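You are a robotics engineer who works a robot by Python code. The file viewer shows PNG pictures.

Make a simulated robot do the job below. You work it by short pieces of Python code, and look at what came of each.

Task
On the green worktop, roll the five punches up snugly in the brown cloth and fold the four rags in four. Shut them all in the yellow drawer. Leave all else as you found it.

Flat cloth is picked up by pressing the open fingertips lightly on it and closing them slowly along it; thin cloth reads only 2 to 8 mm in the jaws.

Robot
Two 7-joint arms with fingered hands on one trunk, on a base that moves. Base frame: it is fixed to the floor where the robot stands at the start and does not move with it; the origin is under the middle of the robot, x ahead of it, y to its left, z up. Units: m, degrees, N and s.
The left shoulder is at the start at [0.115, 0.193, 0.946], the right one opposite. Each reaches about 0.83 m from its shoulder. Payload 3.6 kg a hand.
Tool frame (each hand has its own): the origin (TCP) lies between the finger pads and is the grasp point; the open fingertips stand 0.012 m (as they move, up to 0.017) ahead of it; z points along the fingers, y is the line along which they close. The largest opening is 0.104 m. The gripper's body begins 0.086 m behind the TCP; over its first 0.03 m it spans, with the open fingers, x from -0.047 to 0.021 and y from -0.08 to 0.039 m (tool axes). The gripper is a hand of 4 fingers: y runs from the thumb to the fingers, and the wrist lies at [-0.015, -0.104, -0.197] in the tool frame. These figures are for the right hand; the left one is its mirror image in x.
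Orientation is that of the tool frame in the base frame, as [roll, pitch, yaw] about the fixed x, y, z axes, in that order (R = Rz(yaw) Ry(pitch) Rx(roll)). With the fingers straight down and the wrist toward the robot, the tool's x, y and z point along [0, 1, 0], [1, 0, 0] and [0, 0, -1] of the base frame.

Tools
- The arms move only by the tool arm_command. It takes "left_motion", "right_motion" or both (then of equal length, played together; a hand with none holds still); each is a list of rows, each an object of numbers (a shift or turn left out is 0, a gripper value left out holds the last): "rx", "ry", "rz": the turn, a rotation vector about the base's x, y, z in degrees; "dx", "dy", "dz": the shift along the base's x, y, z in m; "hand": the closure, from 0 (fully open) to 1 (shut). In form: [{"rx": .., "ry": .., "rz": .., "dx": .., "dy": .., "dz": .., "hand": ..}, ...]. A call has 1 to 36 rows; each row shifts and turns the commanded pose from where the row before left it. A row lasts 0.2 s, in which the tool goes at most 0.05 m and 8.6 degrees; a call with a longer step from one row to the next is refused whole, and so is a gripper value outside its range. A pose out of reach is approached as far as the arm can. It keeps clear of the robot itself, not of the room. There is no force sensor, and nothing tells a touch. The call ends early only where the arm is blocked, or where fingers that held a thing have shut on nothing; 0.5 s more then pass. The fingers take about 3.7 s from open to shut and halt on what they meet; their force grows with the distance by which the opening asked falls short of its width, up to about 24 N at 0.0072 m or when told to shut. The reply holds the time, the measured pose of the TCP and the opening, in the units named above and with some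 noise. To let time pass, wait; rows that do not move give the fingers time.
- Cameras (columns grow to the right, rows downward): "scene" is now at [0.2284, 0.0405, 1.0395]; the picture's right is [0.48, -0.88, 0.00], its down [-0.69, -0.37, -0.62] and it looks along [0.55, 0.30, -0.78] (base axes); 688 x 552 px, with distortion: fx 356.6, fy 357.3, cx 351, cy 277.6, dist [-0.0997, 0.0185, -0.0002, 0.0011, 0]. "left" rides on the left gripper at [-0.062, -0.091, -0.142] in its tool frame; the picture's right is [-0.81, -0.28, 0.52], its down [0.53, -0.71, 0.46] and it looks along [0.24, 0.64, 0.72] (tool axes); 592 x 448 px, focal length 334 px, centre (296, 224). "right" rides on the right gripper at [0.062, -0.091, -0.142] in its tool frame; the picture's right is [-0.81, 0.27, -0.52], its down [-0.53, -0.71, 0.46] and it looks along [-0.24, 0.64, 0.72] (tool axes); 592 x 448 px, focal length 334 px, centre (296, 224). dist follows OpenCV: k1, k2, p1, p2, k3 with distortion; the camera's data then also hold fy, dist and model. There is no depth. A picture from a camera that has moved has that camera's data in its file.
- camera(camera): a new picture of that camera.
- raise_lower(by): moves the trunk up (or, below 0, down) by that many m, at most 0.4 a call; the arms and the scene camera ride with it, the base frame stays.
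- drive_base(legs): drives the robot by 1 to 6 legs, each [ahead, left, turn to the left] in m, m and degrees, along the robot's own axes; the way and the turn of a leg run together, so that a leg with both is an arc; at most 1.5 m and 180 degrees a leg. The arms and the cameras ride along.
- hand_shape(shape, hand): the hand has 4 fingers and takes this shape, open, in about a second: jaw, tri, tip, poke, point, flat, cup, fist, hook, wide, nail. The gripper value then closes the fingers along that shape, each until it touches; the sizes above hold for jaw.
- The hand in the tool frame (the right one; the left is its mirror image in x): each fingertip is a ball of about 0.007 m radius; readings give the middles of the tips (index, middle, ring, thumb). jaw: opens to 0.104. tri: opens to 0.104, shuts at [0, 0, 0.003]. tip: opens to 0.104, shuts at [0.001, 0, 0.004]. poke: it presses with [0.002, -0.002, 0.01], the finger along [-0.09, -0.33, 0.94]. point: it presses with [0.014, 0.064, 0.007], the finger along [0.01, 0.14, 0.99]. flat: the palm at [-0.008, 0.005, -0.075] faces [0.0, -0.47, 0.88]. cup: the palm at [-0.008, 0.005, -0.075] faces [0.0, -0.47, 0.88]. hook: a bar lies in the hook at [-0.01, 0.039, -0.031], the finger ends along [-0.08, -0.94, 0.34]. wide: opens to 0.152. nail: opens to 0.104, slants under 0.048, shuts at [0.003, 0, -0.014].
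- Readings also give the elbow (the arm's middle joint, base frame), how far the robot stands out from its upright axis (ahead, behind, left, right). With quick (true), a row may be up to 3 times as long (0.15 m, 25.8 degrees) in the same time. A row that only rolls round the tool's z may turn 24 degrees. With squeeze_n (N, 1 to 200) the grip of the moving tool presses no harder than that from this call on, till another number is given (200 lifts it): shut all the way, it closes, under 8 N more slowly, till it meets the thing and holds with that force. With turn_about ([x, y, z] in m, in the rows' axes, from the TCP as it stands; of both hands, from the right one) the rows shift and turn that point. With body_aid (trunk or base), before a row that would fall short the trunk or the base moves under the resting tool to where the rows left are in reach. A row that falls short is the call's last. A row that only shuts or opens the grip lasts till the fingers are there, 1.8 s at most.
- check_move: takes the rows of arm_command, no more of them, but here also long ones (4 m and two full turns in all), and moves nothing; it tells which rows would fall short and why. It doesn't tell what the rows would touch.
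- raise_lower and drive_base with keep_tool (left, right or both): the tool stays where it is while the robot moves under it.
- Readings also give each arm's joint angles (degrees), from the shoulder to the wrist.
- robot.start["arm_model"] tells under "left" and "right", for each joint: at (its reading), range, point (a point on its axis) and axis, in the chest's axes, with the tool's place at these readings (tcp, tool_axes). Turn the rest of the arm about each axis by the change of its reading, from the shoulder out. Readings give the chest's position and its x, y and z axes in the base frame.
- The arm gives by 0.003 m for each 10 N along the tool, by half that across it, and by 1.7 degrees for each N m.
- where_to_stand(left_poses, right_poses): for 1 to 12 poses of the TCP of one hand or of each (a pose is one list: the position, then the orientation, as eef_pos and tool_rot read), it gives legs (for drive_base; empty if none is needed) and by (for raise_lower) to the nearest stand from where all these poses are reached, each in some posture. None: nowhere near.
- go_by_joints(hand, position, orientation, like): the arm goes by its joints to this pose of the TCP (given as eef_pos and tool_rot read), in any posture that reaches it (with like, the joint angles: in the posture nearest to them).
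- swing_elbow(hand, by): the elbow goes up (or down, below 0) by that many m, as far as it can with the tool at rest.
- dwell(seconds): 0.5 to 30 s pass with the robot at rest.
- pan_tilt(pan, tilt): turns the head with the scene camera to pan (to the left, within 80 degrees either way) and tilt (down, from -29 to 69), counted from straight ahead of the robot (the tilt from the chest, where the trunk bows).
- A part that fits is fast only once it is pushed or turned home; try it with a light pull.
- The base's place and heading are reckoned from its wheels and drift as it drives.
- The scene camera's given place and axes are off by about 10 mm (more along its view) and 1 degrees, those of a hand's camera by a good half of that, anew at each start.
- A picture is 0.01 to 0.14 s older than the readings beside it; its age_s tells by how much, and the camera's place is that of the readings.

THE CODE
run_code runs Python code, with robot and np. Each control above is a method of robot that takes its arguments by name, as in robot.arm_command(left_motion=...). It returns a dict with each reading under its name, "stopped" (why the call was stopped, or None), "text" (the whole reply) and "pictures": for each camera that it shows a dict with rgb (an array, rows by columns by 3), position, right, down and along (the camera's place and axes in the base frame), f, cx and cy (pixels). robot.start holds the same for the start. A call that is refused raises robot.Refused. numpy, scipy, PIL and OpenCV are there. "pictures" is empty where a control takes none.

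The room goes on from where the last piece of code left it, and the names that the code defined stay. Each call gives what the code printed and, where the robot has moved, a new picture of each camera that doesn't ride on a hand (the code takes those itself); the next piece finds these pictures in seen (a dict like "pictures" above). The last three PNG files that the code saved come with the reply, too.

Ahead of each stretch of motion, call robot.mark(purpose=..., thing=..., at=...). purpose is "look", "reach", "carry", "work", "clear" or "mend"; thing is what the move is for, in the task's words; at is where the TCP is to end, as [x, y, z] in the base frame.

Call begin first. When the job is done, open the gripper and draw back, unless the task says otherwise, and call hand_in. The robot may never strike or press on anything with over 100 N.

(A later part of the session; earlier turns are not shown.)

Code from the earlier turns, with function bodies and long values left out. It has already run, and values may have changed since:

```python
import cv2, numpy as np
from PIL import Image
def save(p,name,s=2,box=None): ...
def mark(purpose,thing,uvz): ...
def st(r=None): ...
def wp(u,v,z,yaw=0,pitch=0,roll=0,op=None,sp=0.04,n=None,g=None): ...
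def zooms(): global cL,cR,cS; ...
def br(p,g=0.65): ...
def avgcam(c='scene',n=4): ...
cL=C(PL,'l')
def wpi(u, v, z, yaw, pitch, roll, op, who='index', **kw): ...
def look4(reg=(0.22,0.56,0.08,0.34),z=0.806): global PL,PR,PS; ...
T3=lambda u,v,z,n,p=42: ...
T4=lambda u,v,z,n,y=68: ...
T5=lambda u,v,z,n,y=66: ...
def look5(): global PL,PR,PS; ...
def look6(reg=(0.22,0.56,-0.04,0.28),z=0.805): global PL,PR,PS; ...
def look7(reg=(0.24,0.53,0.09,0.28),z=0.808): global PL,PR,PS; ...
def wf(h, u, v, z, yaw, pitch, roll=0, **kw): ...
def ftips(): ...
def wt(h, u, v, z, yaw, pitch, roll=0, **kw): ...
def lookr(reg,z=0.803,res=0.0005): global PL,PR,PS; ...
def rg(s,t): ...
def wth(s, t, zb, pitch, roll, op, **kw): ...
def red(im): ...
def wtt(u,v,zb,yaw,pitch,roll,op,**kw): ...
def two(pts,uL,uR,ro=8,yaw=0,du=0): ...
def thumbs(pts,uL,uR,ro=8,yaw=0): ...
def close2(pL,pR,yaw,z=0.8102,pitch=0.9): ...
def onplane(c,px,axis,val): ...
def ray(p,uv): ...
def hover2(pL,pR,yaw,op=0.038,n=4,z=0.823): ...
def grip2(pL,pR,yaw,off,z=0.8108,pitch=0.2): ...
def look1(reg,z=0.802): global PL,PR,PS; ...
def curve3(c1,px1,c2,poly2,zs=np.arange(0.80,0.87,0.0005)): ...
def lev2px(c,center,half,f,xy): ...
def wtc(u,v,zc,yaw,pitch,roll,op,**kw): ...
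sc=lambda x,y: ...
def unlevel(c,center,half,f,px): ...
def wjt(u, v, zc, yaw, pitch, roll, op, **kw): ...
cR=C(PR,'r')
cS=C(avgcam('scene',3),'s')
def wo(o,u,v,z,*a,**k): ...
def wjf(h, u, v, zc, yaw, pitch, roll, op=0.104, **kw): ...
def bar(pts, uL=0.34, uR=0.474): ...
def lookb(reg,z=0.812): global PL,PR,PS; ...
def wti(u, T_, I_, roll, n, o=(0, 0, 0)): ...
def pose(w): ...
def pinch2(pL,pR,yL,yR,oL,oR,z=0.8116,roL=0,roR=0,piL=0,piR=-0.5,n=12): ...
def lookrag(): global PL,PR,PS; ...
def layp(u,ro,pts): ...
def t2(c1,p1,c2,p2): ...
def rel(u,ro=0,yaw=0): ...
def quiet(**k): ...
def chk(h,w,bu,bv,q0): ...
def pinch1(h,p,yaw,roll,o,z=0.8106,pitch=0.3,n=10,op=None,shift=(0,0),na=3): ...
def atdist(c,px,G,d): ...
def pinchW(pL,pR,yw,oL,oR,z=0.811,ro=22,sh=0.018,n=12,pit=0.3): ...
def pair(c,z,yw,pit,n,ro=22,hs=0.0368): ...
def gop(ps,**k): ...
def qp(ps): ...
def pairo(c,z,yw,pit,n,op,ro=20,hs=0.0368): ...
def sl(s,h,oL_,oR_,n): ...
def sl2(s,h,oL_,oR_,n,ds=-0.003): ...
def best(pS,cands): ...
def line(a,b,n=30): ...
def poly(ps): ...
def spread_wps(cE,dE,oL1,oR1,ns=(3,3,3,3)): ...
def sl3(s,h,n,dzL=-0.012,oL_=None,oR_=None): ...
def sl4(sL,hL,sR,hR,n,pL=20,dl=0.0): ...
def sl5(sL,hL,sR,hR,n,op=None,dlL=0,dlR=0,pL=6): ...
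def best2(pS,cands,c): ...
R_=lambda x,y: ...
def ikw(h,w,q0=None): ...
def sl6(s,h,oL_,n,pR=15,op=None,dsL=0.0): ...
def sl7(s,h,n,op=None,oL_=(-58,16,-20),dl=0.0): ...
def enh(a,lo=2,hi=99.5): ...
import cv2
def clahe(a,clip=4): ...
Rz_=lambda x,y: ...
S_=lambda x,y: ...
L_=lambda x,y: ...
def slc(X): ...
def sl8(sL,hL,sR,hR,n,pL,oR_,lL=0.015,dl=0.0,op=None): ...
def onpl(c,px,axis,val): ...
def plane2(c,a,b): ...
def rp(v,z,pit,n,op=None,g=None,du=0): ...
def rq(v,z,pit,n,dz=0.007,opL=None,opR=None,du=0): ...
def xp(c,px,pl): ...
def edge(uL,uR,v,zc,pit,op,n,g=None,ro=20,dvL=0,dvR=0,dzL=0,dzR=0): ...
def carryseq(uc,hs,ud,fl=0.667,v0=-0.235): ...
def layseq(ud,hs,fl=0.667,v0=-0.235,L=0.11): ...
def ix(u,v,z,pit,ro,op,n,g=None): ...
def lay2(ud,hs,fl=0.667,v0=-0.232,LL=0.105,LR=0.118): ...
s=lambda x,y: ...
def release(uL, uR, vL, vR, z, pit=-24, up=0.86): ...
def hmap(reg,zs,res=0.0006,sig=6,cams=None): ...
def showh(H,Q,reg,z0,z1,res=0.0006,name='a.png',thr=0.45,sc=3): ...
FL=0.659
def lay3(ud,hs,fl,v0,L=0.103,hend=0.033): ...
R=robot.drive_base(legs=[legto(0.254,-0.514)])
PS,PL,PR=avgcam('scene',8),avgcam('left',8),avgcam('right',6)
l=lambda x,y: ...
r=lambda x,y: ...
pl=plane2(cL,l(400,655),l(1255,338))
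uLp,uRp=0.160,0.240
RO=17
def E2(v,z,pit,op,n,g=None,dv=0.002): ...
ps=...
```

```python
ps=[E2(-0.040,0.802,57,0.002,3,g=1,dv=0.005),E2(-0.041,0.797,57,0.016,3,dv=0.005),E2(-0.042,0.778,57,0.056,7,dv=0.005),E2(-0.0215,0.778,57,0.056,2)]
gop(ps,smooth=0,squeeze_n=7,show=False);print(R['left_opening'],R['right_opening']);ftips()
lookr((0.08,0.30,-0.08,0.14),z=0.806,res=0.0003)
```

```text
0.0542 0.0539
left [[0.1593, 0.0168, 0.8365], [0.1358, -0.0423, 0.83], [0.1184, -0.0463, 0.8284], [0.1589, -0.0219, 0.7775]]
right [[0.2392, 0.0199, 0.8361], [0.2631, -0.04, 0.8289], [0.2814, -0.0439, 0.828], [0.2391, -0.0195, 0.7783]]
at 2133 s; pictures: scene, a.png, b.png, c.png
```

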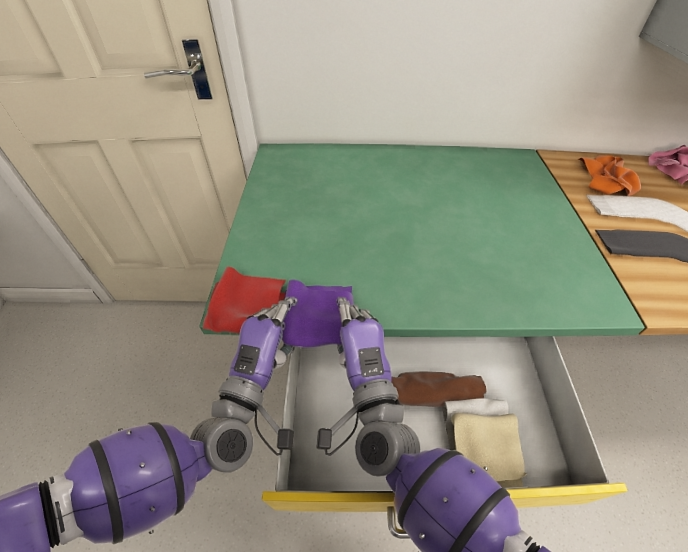

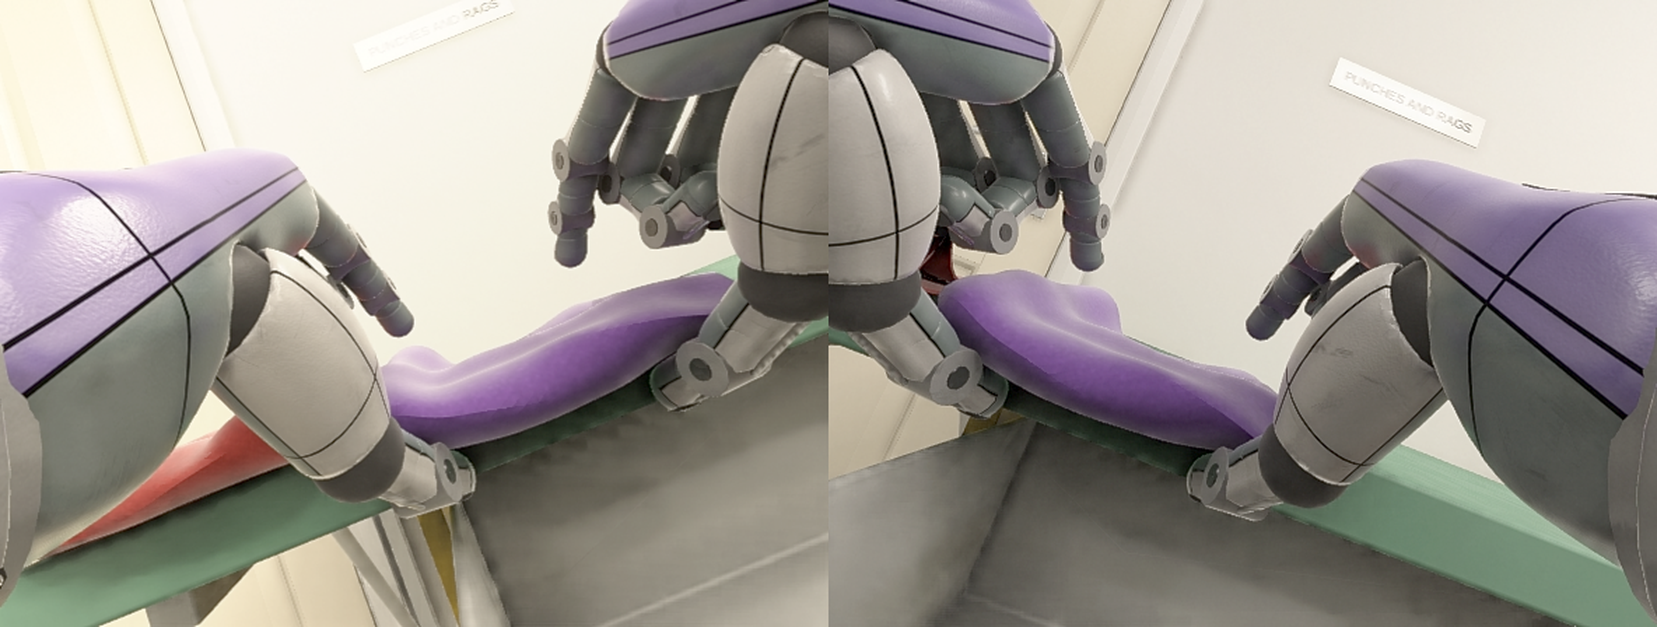

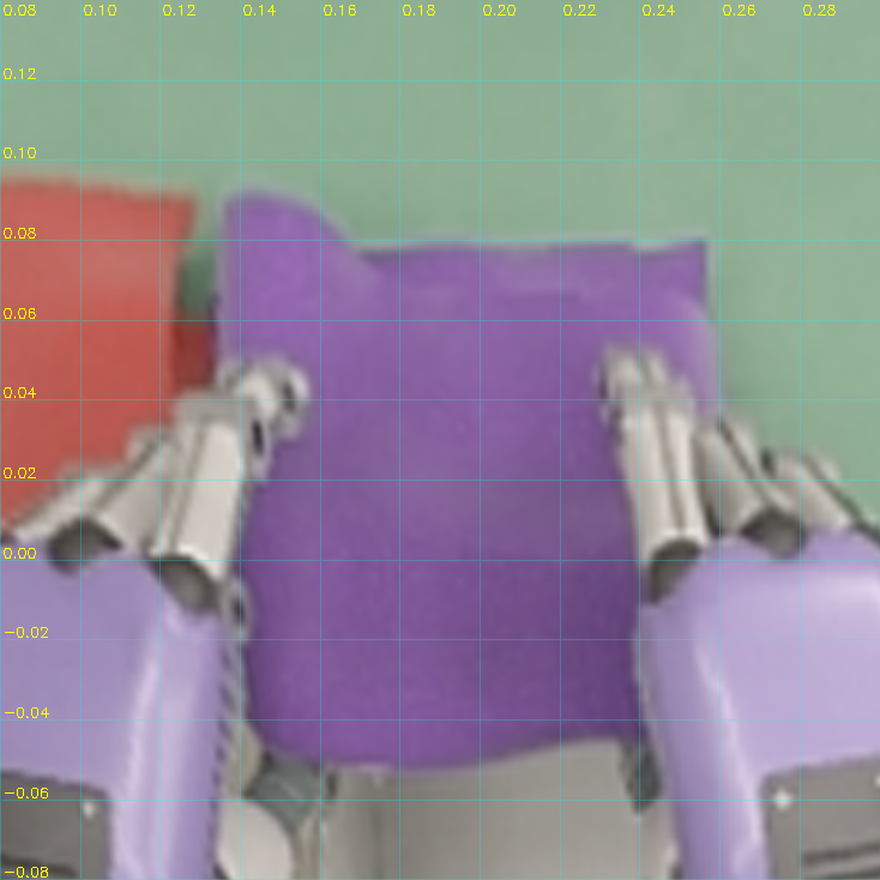

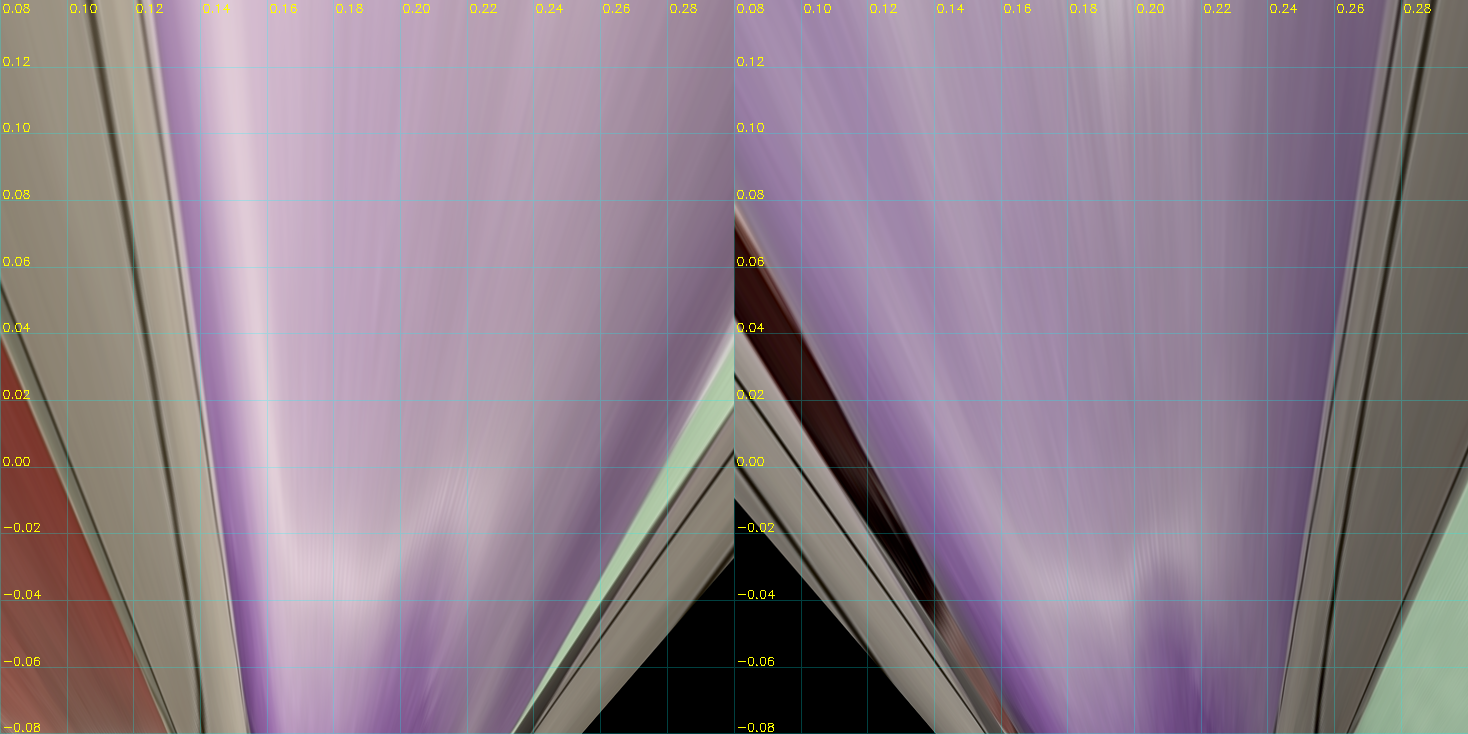

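```python
ps=[E2(-0.0215,0.798,57,0.032,5),E2(-0.0212,0.804,57,0.012,4),E2(-0.0212,0.805,57,0.002,4,g=1)]
gop(ps,smooth=0,squeeze_n=7,show=False);print(R['left_opening'],R['right_opening']);ftips()
PL,PR=avgcam('left',2),avgcam('right',2);save(np.hstack([br(PL)['rgb'],br(PR)['rgb']]),'c.png',1.4)
if max(R['left_opening'],R['right_opening'])<0.02:
    uc=0.200;hs=0.041
    mark('carry','purple rag',(uc-hs,-0.004,0.922))
    ps=[pair((uc,-0.017),0.828,0,55,2,RO,hs),pair((uc,-0.009),0.86,0,47,2,RO,hs),pair((uc,-0.002),0.895,0,37,2,RO,hs),pair((uc,-0.004),0.922,0,28,2,RO,hs)]
    gop(ps,squeeze_n=7);ftips()
    PS,PL,PR=avgcam('scene',3),avgcam('left',2),avgcam('right',2);zooms()
    save(np.hstack([br(PL)['rgb'],br(PR)['rgb']]),'a.png',1.4)
    save(br(PS)['rgb'],'b.png',5,box=(200,230,420,380))
```

```text
0.0 0.0052
left [[0.1609, -0.0129, 0.8162], [0.1362, -0.057, 0.8346], [0.118, -0.0617, 0.8335], [0.1596, -0.0217, 0.8033]]
right [[0.2382, -0.0114, 0.8175], [0.2654, -0.0596, 0.8359], [0.2829, -0.0635, 0.8352], [0.2394, -0.0218, 0.8043]]
left uvz [ 0.1587 -0.0038  0.9221] ypr [ 0.1 28.  17.2] open 0.0 tip q [ 54.  49. -65. 120. -11. -51.  88.] elb [-0.16 -0.33  1.06]
right uvz [ 0.2405 -0.004   0.9225] ypr [  0.2  28.1 -17.1] open 0.0041 tip q [ 36.  18. -43. 115. -16. -57.  58.] elb [ 0.52 -0.36  0.96]
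t 2138.6 base [ 0.253  -0.5147] 0.5 chest [ 0.2532 -0.485   1.249 ]
 err left [-0.3  0.2  0.1] tips z [0.9148 0.9621 0.9622 0.9089]
 err right [-0.5  0.   0.5] tips z [0.9154 0.9618 0.9621 0.9088]
left [[0.1628, 0.0041, 0.9218], [0.1324, -0.0304, 0.9691], [0.1151, -0.033, 0.9692], [0.1614, -0.0105, 0.9159]]
right [[0.2388, 0.0027, 0.9224], [0.266, -0.03, 0.9688], [0.2843, -0.0345, 0.9691], [0.2403, -0.012, 0.9158]]
at 2139 s; pictures: scene, c.png, a.png, b.png
```

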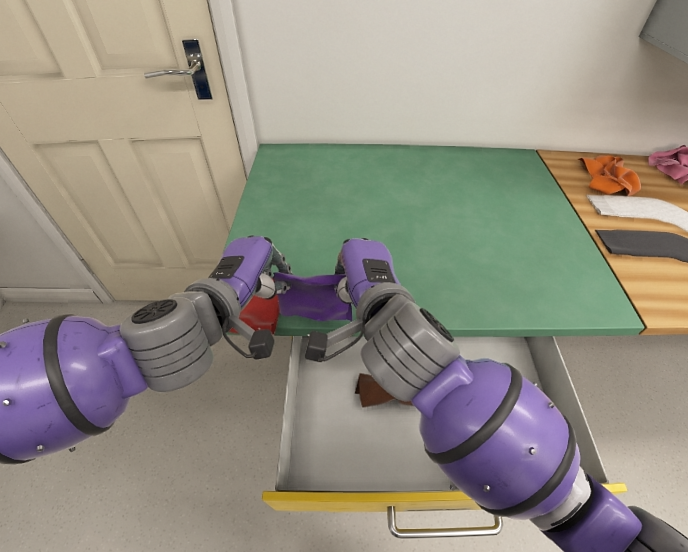

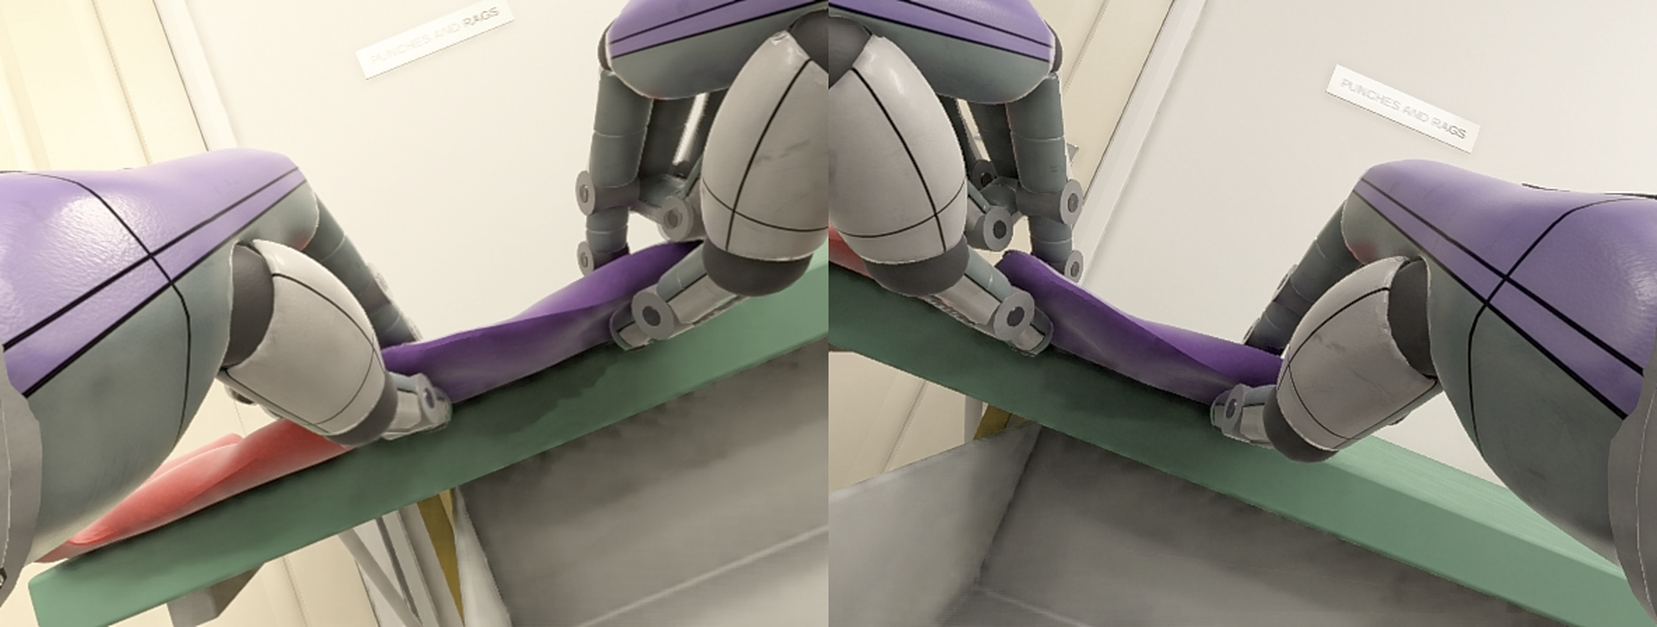

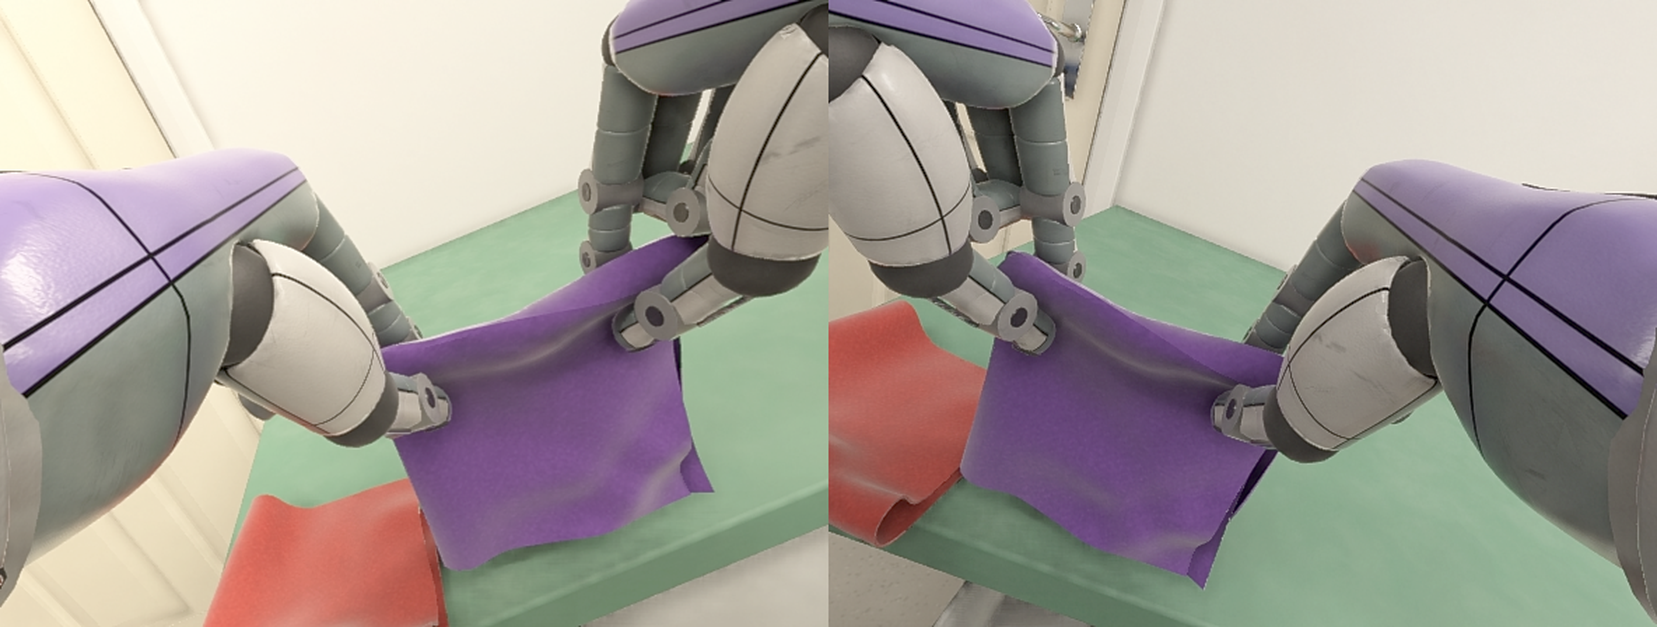

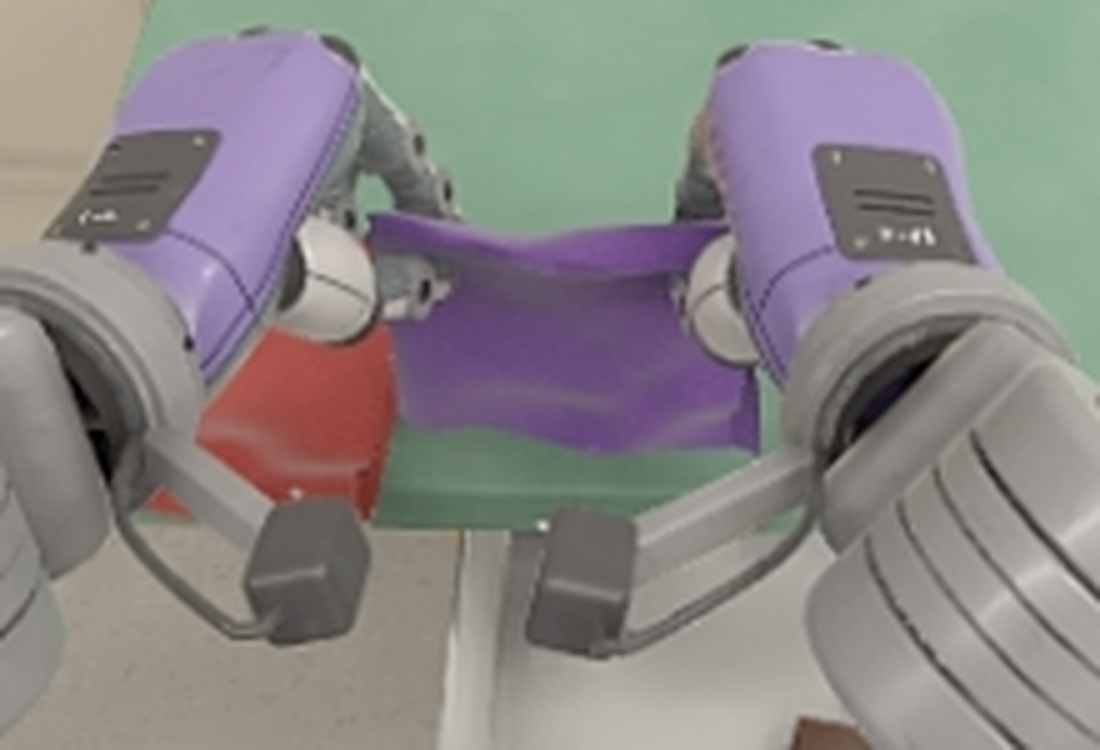

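```python
a=lambda x,y:(x/1.4-0.14,y/1.4-0.14)
b=lambda x,y:((x-828.8)/1.4-0.14,y/1.4-0.14)
print(t2(cL,a(713,492),cR,b(1203,588)),t2(cL,a(692,492),cR,b(1188,575)),t2(cL,a(448,567),cR,b(962,470)),t2(cL,a(620,540),cR,b(1115,560)))
ud=0.312
mark('carry','purple rag',(ud-hs,-0.238,0.785))
ps=[pair((uc+0.02,-0.065),0.924,0,19,2,RO,hs),pair((ud-0.035,-0.155),0.885,0,5,3,RO,hs),pair((ud-0.003,-0.222),0.825,0,-4,3,RO,hs),pair((ud,-0.238),0.787,0,-7,2,RO,hs)]
def lay3(ud,hs,fl,v0,L=0.103,hend=0.033,ro=20):
    k=L/0.103
    return [pair((ud,v0+dv*k),fl+(h*k if i<3 else h*k+(hend-0.031*k)*(i-2)/3),0,p,n,ro,hs) for i,(dv,h,p,n) in enumerate([(0.002,0.107,-9,1),(0.019,0.094,-12,2),(0.042,0.075,-16,2),(0.064,0.055,-20,2),(0.080,0.040,-24,2),(0.089,0.031,-27,2)])]
print(qp(ps+lay3(ud,hs,FL,-0.238,ro=RO)))
gop(ps,squeeze_n=7)
lookr((0.14,0.50,-0.30,-0.02),z=0.667)
save(br(PS)['rgb'],'b.png',3,box=(220,330,600,552))
```

```text
(array([ 0.26 , -0.007,  0.818]), 0.0002) (array([ 0.251, -0.006,  0.821]), 0.0) (array([ 0.137, -0.001,  0.826]), 0.0003) (array([0.217, 0.003, 0.8  ]), 0.0026)
(True, 'rows 21 in reach\n')
left uvz [ 0.2708 -0.2373  0.787 ] ypr [-0.  -6.9 17. ] open 0.0 tip q [ 41.  33. -81. 125.  -3. -77.  92.] elb [-0.09 -0.37  0.98]
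right uvz [ 0.3527 -0.2378  0.7868] ypr [ -0.1  -6.9 -17.1] open 0.0038 tip q [  5.  43. -37. 132.   4. -61.  63.] elb [ 0.65 -0.51  1.  ]
t 2141.9 base [ 0.2531 -0.5146] 0.5 chest [ 0.2531 -0.4849  1.2491]
 err left [-0.2  0.7  0. ] tips z [0.7753 0.8339 0.8354 0.7788]
 err right [-0.3  0.2 -0.2] tips z [0.7755 0.8327 0.8355 0.7784]
at 2142 s; pictures: scene, a.png, c.png, b.png
```

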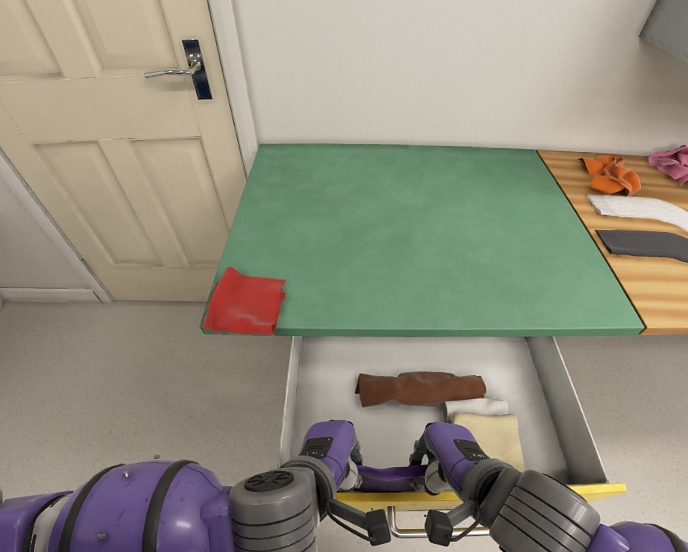

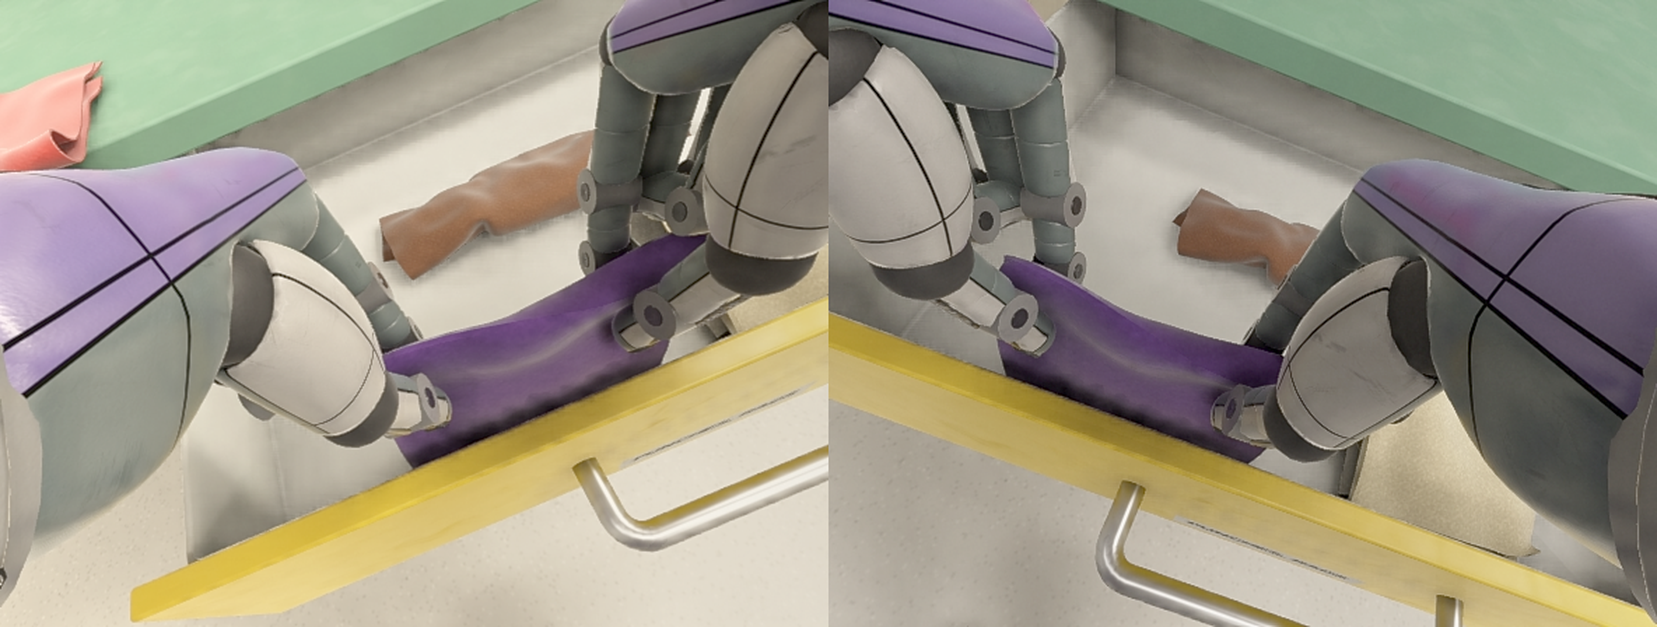

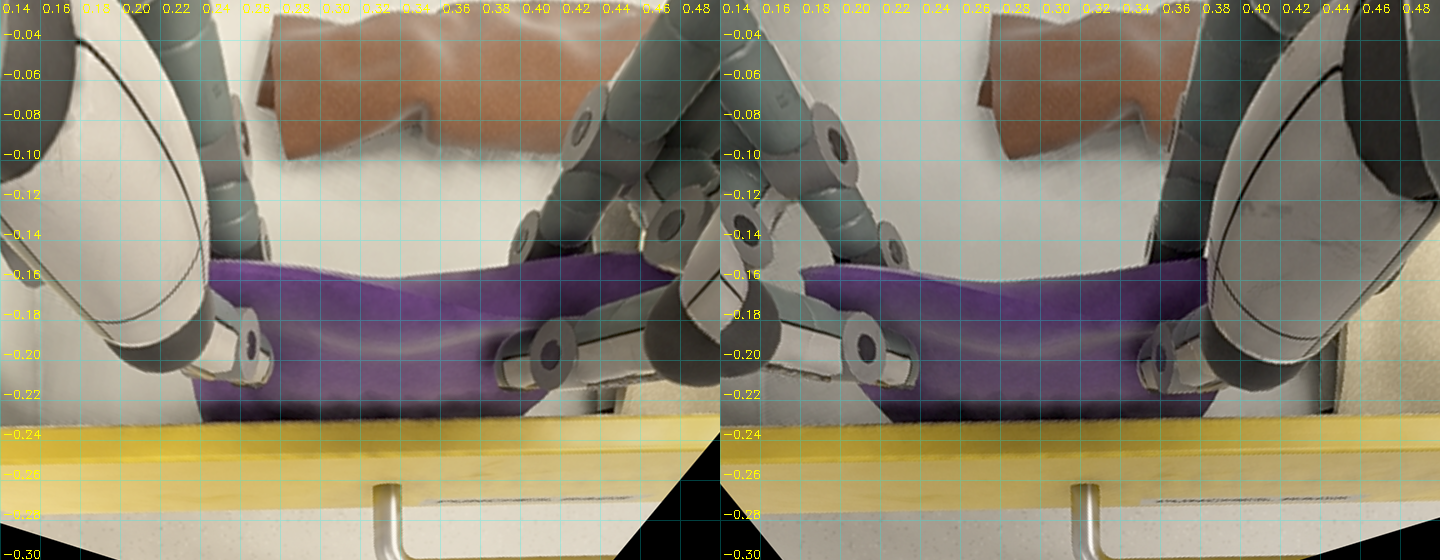

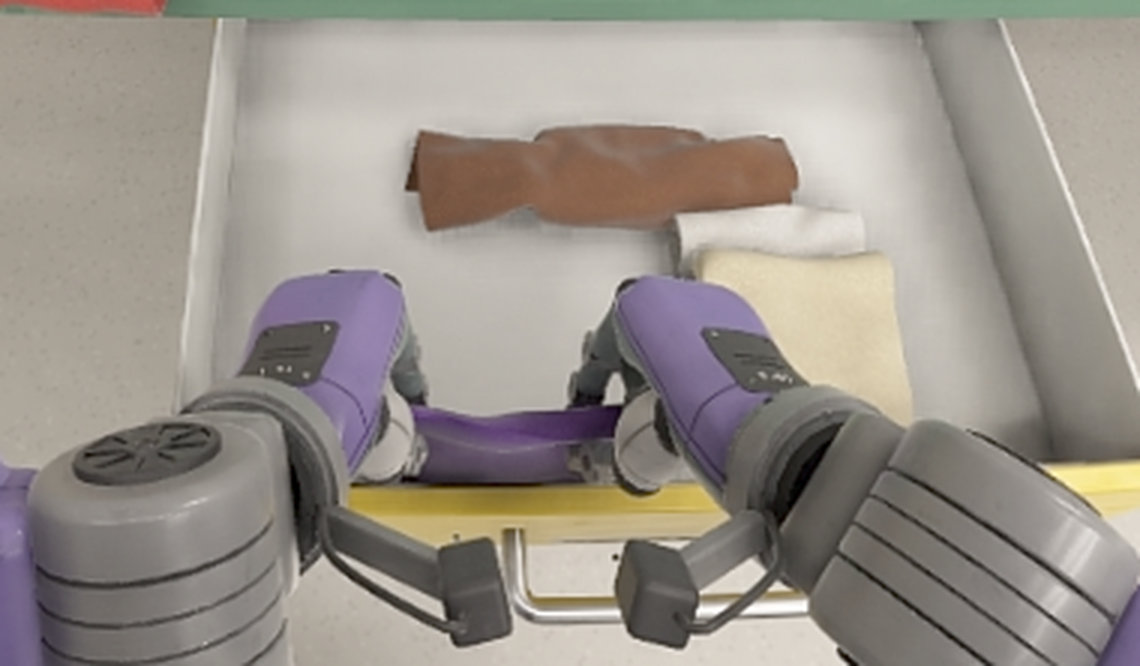

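```python
mark('carry','purple rag',(ud-hs,-0.149,0.69))
gop(lay3(ud,hs,FL+0.001,-0.238,L=0.103,hend=0.03,ro=RO),squeeze_n=7);ftips()
lookr((0.14,0.50,-0.30,-0.02),z=0.668)
save(br(PS)['rgb'],'b.png',6,box=(290,350,480,500))
```

```text
left uvz [ 0.2702 -0.1486  0.6895] ypr [  0.2 -26.8  17.1] open 0.0 tip q [ 53.  23. -76.  86.  34. -59.  73.] elb [-0.04 -0.3   0.99]
right uvz [ 0.3527 -0.1492  0.6902] ypr [  0.1 -26.9 -17.2] open 0.0035 tip q [ 32.  31. -43.  92.  35. -64.  46.] elb [ 0.59 -0.39  0.97]
t 2145.3 base [ 0.2531 -0.5146] 0.5 chest [ 0.2532 -0.4849  1.249 ]
 err left [-0.8  0.4 -0.5] tips z [0.6759 0.7314 0.7335 0.6839]
 err right [-0.3 -0.2  0.2] tips z [0.6773 0.7311 0.7349 0.6854]
left [[0.2743, -0.1443, 0.6829], [0.2438, -0.1256, 0.7384], [0.2265, -0.127, 0.7405], [0.2711, -0.1582, 0.6909]]
right [[0.3493, -0.1453, 0.6843], [0.3782, -0.1261, 0.7381], [0.3965, -0.1286, 0.7419], [0.3517, -0.1592, 0.6924]]
at 2145 s; pictures: scene, a.png, c.png, b.png
```

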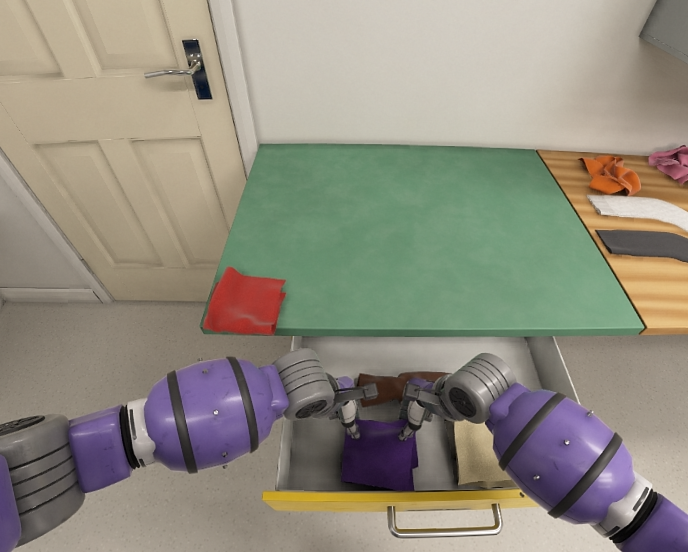

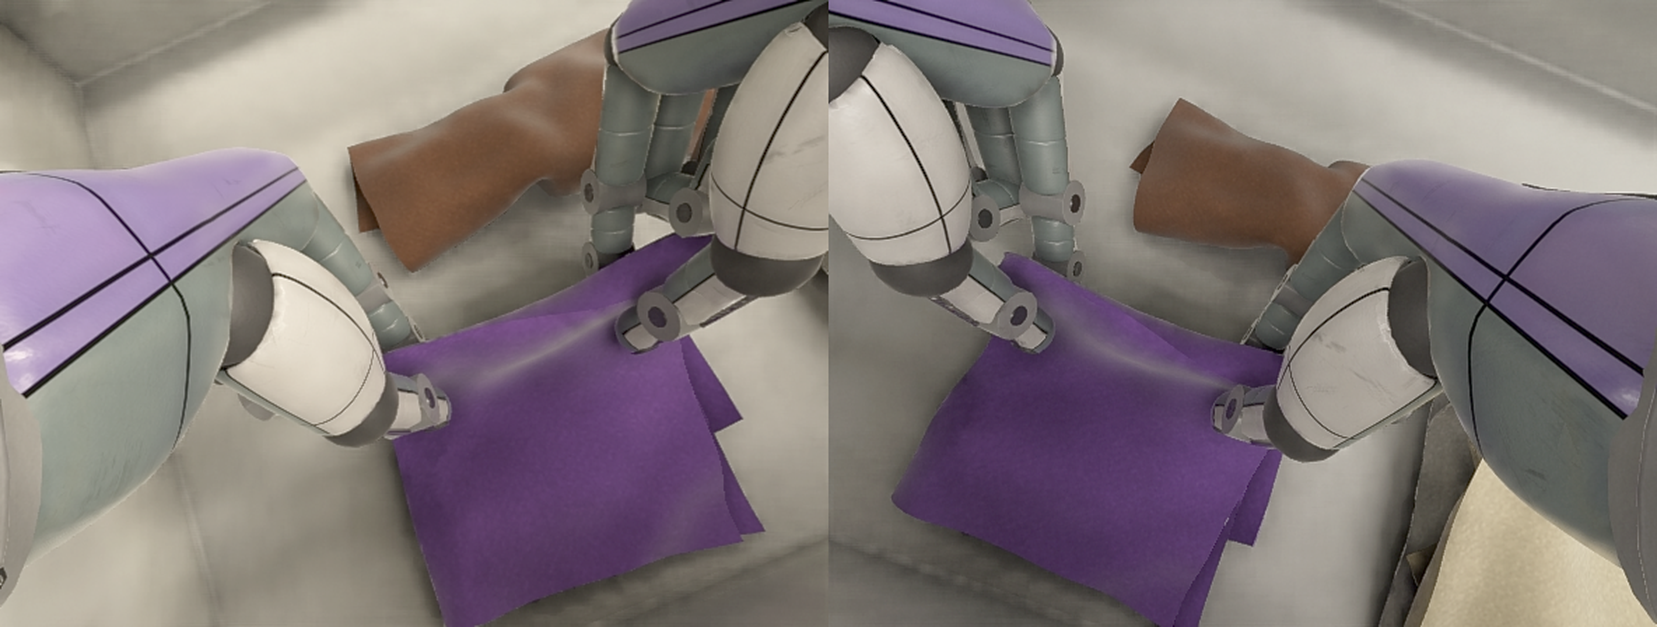

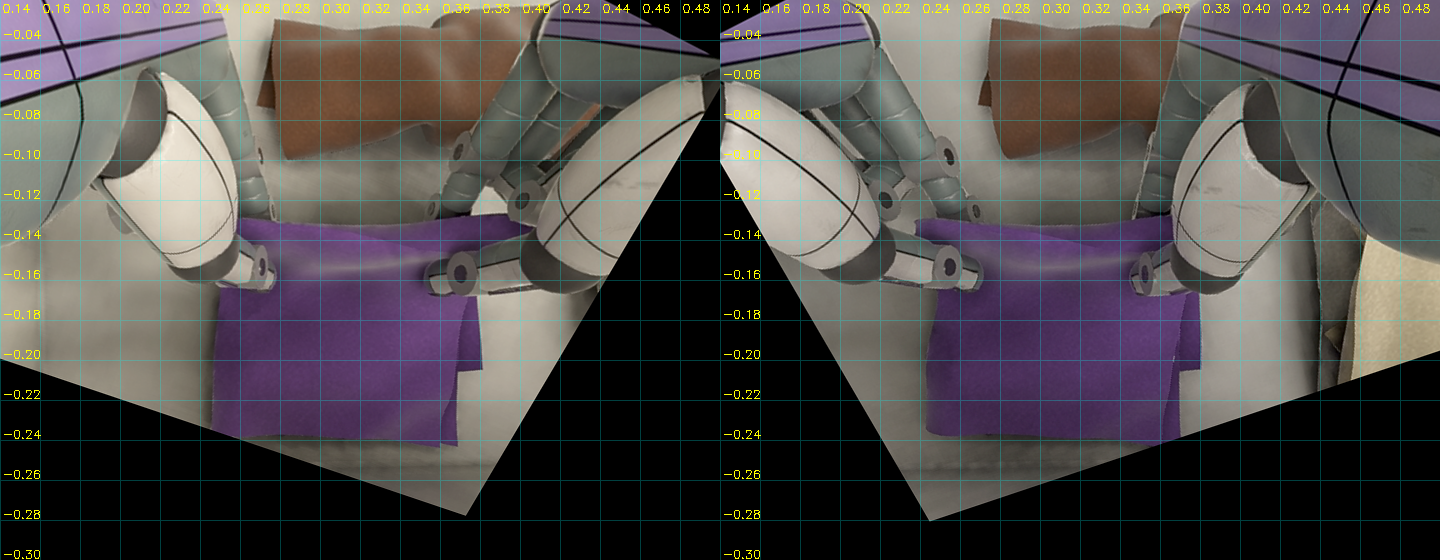

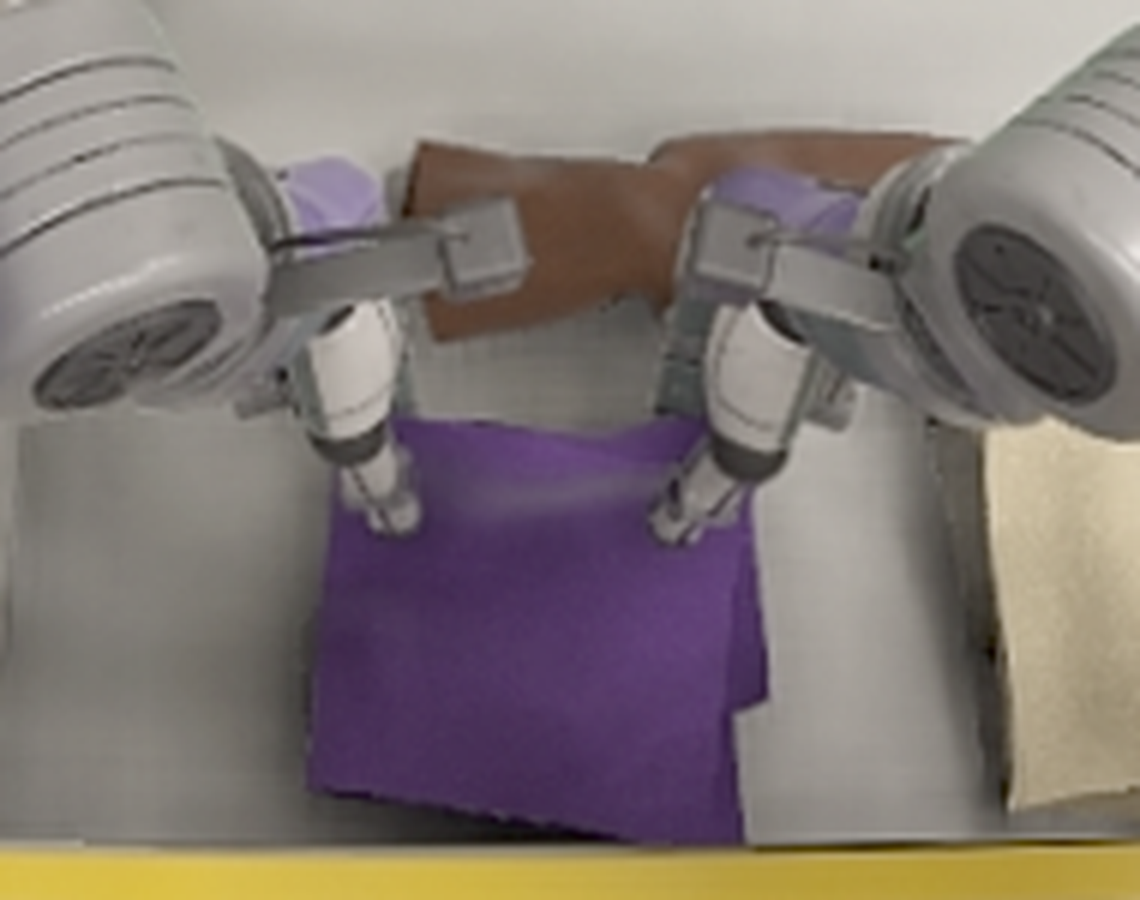

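```python
import datetime, inspect
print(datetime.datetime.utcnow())
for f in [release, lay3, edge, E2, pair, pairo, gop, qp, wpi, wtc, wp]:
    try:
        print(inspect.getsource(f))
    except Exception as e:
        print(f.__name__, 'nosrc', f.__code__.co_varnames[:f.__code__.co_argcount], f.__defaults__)
print(RO,uLp,uRp)
st(); ftips()
PS=avgcam('scene',3);PL=avgcam('left',3);PR=avgcam('right',3)
save(PS['rgb'],'a.png',1.5);save(br(PL['rgb']),'b.png',1.5);save(br(PR['rgb']),'c.png',1.5)
```

```text
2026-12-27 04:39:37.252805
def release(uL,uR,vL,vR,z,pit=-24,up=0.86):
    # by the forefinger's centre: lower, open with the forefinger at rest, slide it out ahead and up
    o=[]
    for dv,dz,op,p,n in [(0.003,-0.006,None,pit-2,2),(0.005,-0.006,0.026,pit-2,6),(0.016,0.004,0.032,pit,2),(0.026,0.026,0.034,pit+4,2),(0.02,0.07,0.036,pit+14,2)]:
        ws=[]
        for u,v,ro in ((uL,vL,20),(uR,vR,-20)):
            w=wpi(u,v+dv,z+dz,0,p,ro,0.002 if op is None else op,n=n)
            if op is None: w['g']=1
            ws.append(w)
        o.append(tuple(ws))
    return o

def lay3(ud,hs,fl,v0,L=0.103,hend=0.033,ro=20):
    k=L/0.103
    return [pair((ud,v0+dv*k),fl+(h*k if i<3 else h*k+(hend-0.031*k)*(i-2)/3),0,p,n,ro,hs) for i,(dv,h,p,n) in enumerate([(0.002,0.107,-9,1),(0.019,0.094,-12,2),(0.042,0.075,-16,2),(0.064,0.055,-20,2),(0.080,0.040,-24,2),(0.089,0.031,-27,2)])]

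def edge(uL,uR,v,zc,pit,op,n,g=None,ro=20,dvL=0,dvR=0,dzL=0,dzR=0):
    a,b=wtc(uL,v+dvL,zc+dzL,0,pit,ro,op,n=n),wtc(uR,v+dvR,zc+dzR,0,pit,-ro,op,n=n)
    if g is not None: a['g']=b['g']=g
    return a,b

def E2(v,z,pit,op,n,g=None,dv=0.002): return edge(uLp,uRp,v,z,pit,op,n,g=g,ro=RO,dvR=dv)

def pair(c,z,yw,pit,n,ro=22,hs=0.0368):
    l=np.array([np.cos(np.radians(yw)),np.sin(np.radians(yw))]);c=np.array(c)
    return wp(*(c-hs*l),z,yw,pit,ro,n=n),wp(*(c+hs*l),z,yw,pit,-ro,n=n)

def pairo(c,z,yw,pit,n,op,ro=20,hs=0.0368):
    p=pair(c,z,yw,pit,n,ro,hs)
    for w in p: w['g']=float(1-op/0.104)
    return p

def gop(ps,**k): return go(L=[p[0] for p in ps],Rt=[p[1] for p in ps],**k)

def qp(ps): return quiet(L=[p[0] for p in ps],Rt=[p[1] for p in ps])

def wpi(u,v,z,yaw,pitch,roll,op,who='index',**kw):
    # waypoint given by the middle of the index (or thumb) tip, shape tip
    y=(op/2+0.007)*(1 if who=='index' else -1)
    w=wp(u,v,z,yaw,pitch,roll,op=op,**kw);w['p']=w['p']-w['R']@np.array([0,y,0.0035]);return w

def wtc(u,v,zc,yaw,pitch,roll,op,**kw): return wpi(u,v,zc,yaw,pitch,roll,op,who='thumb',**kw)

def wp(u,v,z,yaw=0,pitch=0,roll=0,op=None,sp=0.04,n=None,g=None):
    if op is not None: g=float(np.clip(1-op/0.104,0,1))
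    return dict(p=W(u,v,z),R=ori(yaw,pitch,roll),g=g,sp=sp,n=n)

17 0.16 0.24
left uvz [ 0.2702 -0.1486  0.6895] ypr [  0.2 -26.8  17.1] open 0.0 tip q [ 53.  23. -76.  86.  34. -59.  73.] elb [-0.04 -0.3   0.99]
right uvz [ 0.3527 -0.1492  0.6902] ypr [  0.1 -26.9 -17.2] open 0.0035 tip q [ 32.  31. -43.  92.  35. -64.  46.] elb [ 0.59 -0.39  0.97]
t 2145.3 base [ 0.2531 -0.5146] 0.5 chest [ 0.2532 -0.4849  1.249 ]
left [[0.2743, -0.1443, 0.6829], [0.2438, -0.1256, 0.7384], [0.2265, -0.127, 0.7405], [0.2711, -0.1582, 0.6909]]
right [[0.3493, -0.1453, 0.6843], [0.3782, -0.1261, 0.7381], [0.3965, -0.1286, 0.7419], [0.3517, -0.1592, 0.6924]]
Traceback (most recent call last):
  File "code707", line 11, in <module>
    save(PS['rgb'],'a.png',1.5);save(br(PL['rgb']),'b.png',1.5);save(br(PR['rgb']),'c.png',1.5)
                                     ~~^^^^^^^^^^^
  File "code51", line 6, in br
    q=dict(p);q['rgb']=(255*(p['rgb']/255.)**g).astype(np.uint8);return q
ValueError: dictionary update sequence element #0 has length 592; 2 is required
at 2145 s; pictures: a.png
```

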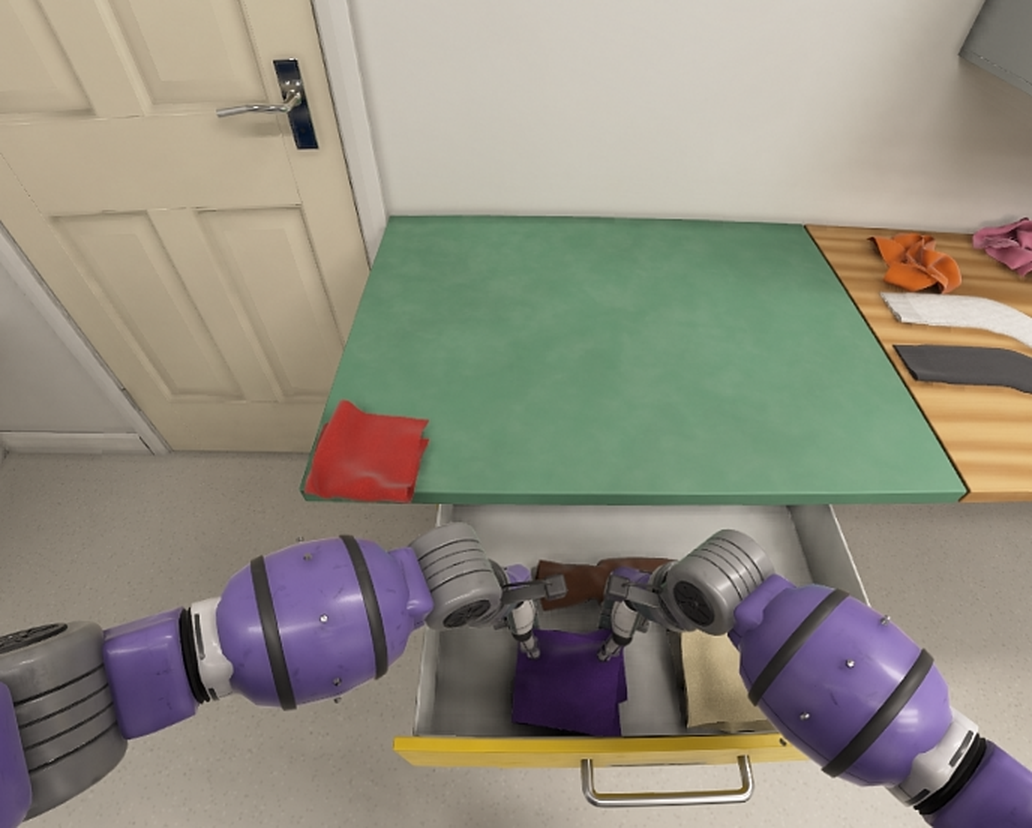

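```python
save(br(PS)['rgb'],'a.png',5,(300,350,480,510));save(br(PL)['rgb'],'b.png',1.7);save(br(PR)['rgb'],'c.png',1.7)
```

```text
at 2145 s; pictures: a.png, b.png, c.png
```

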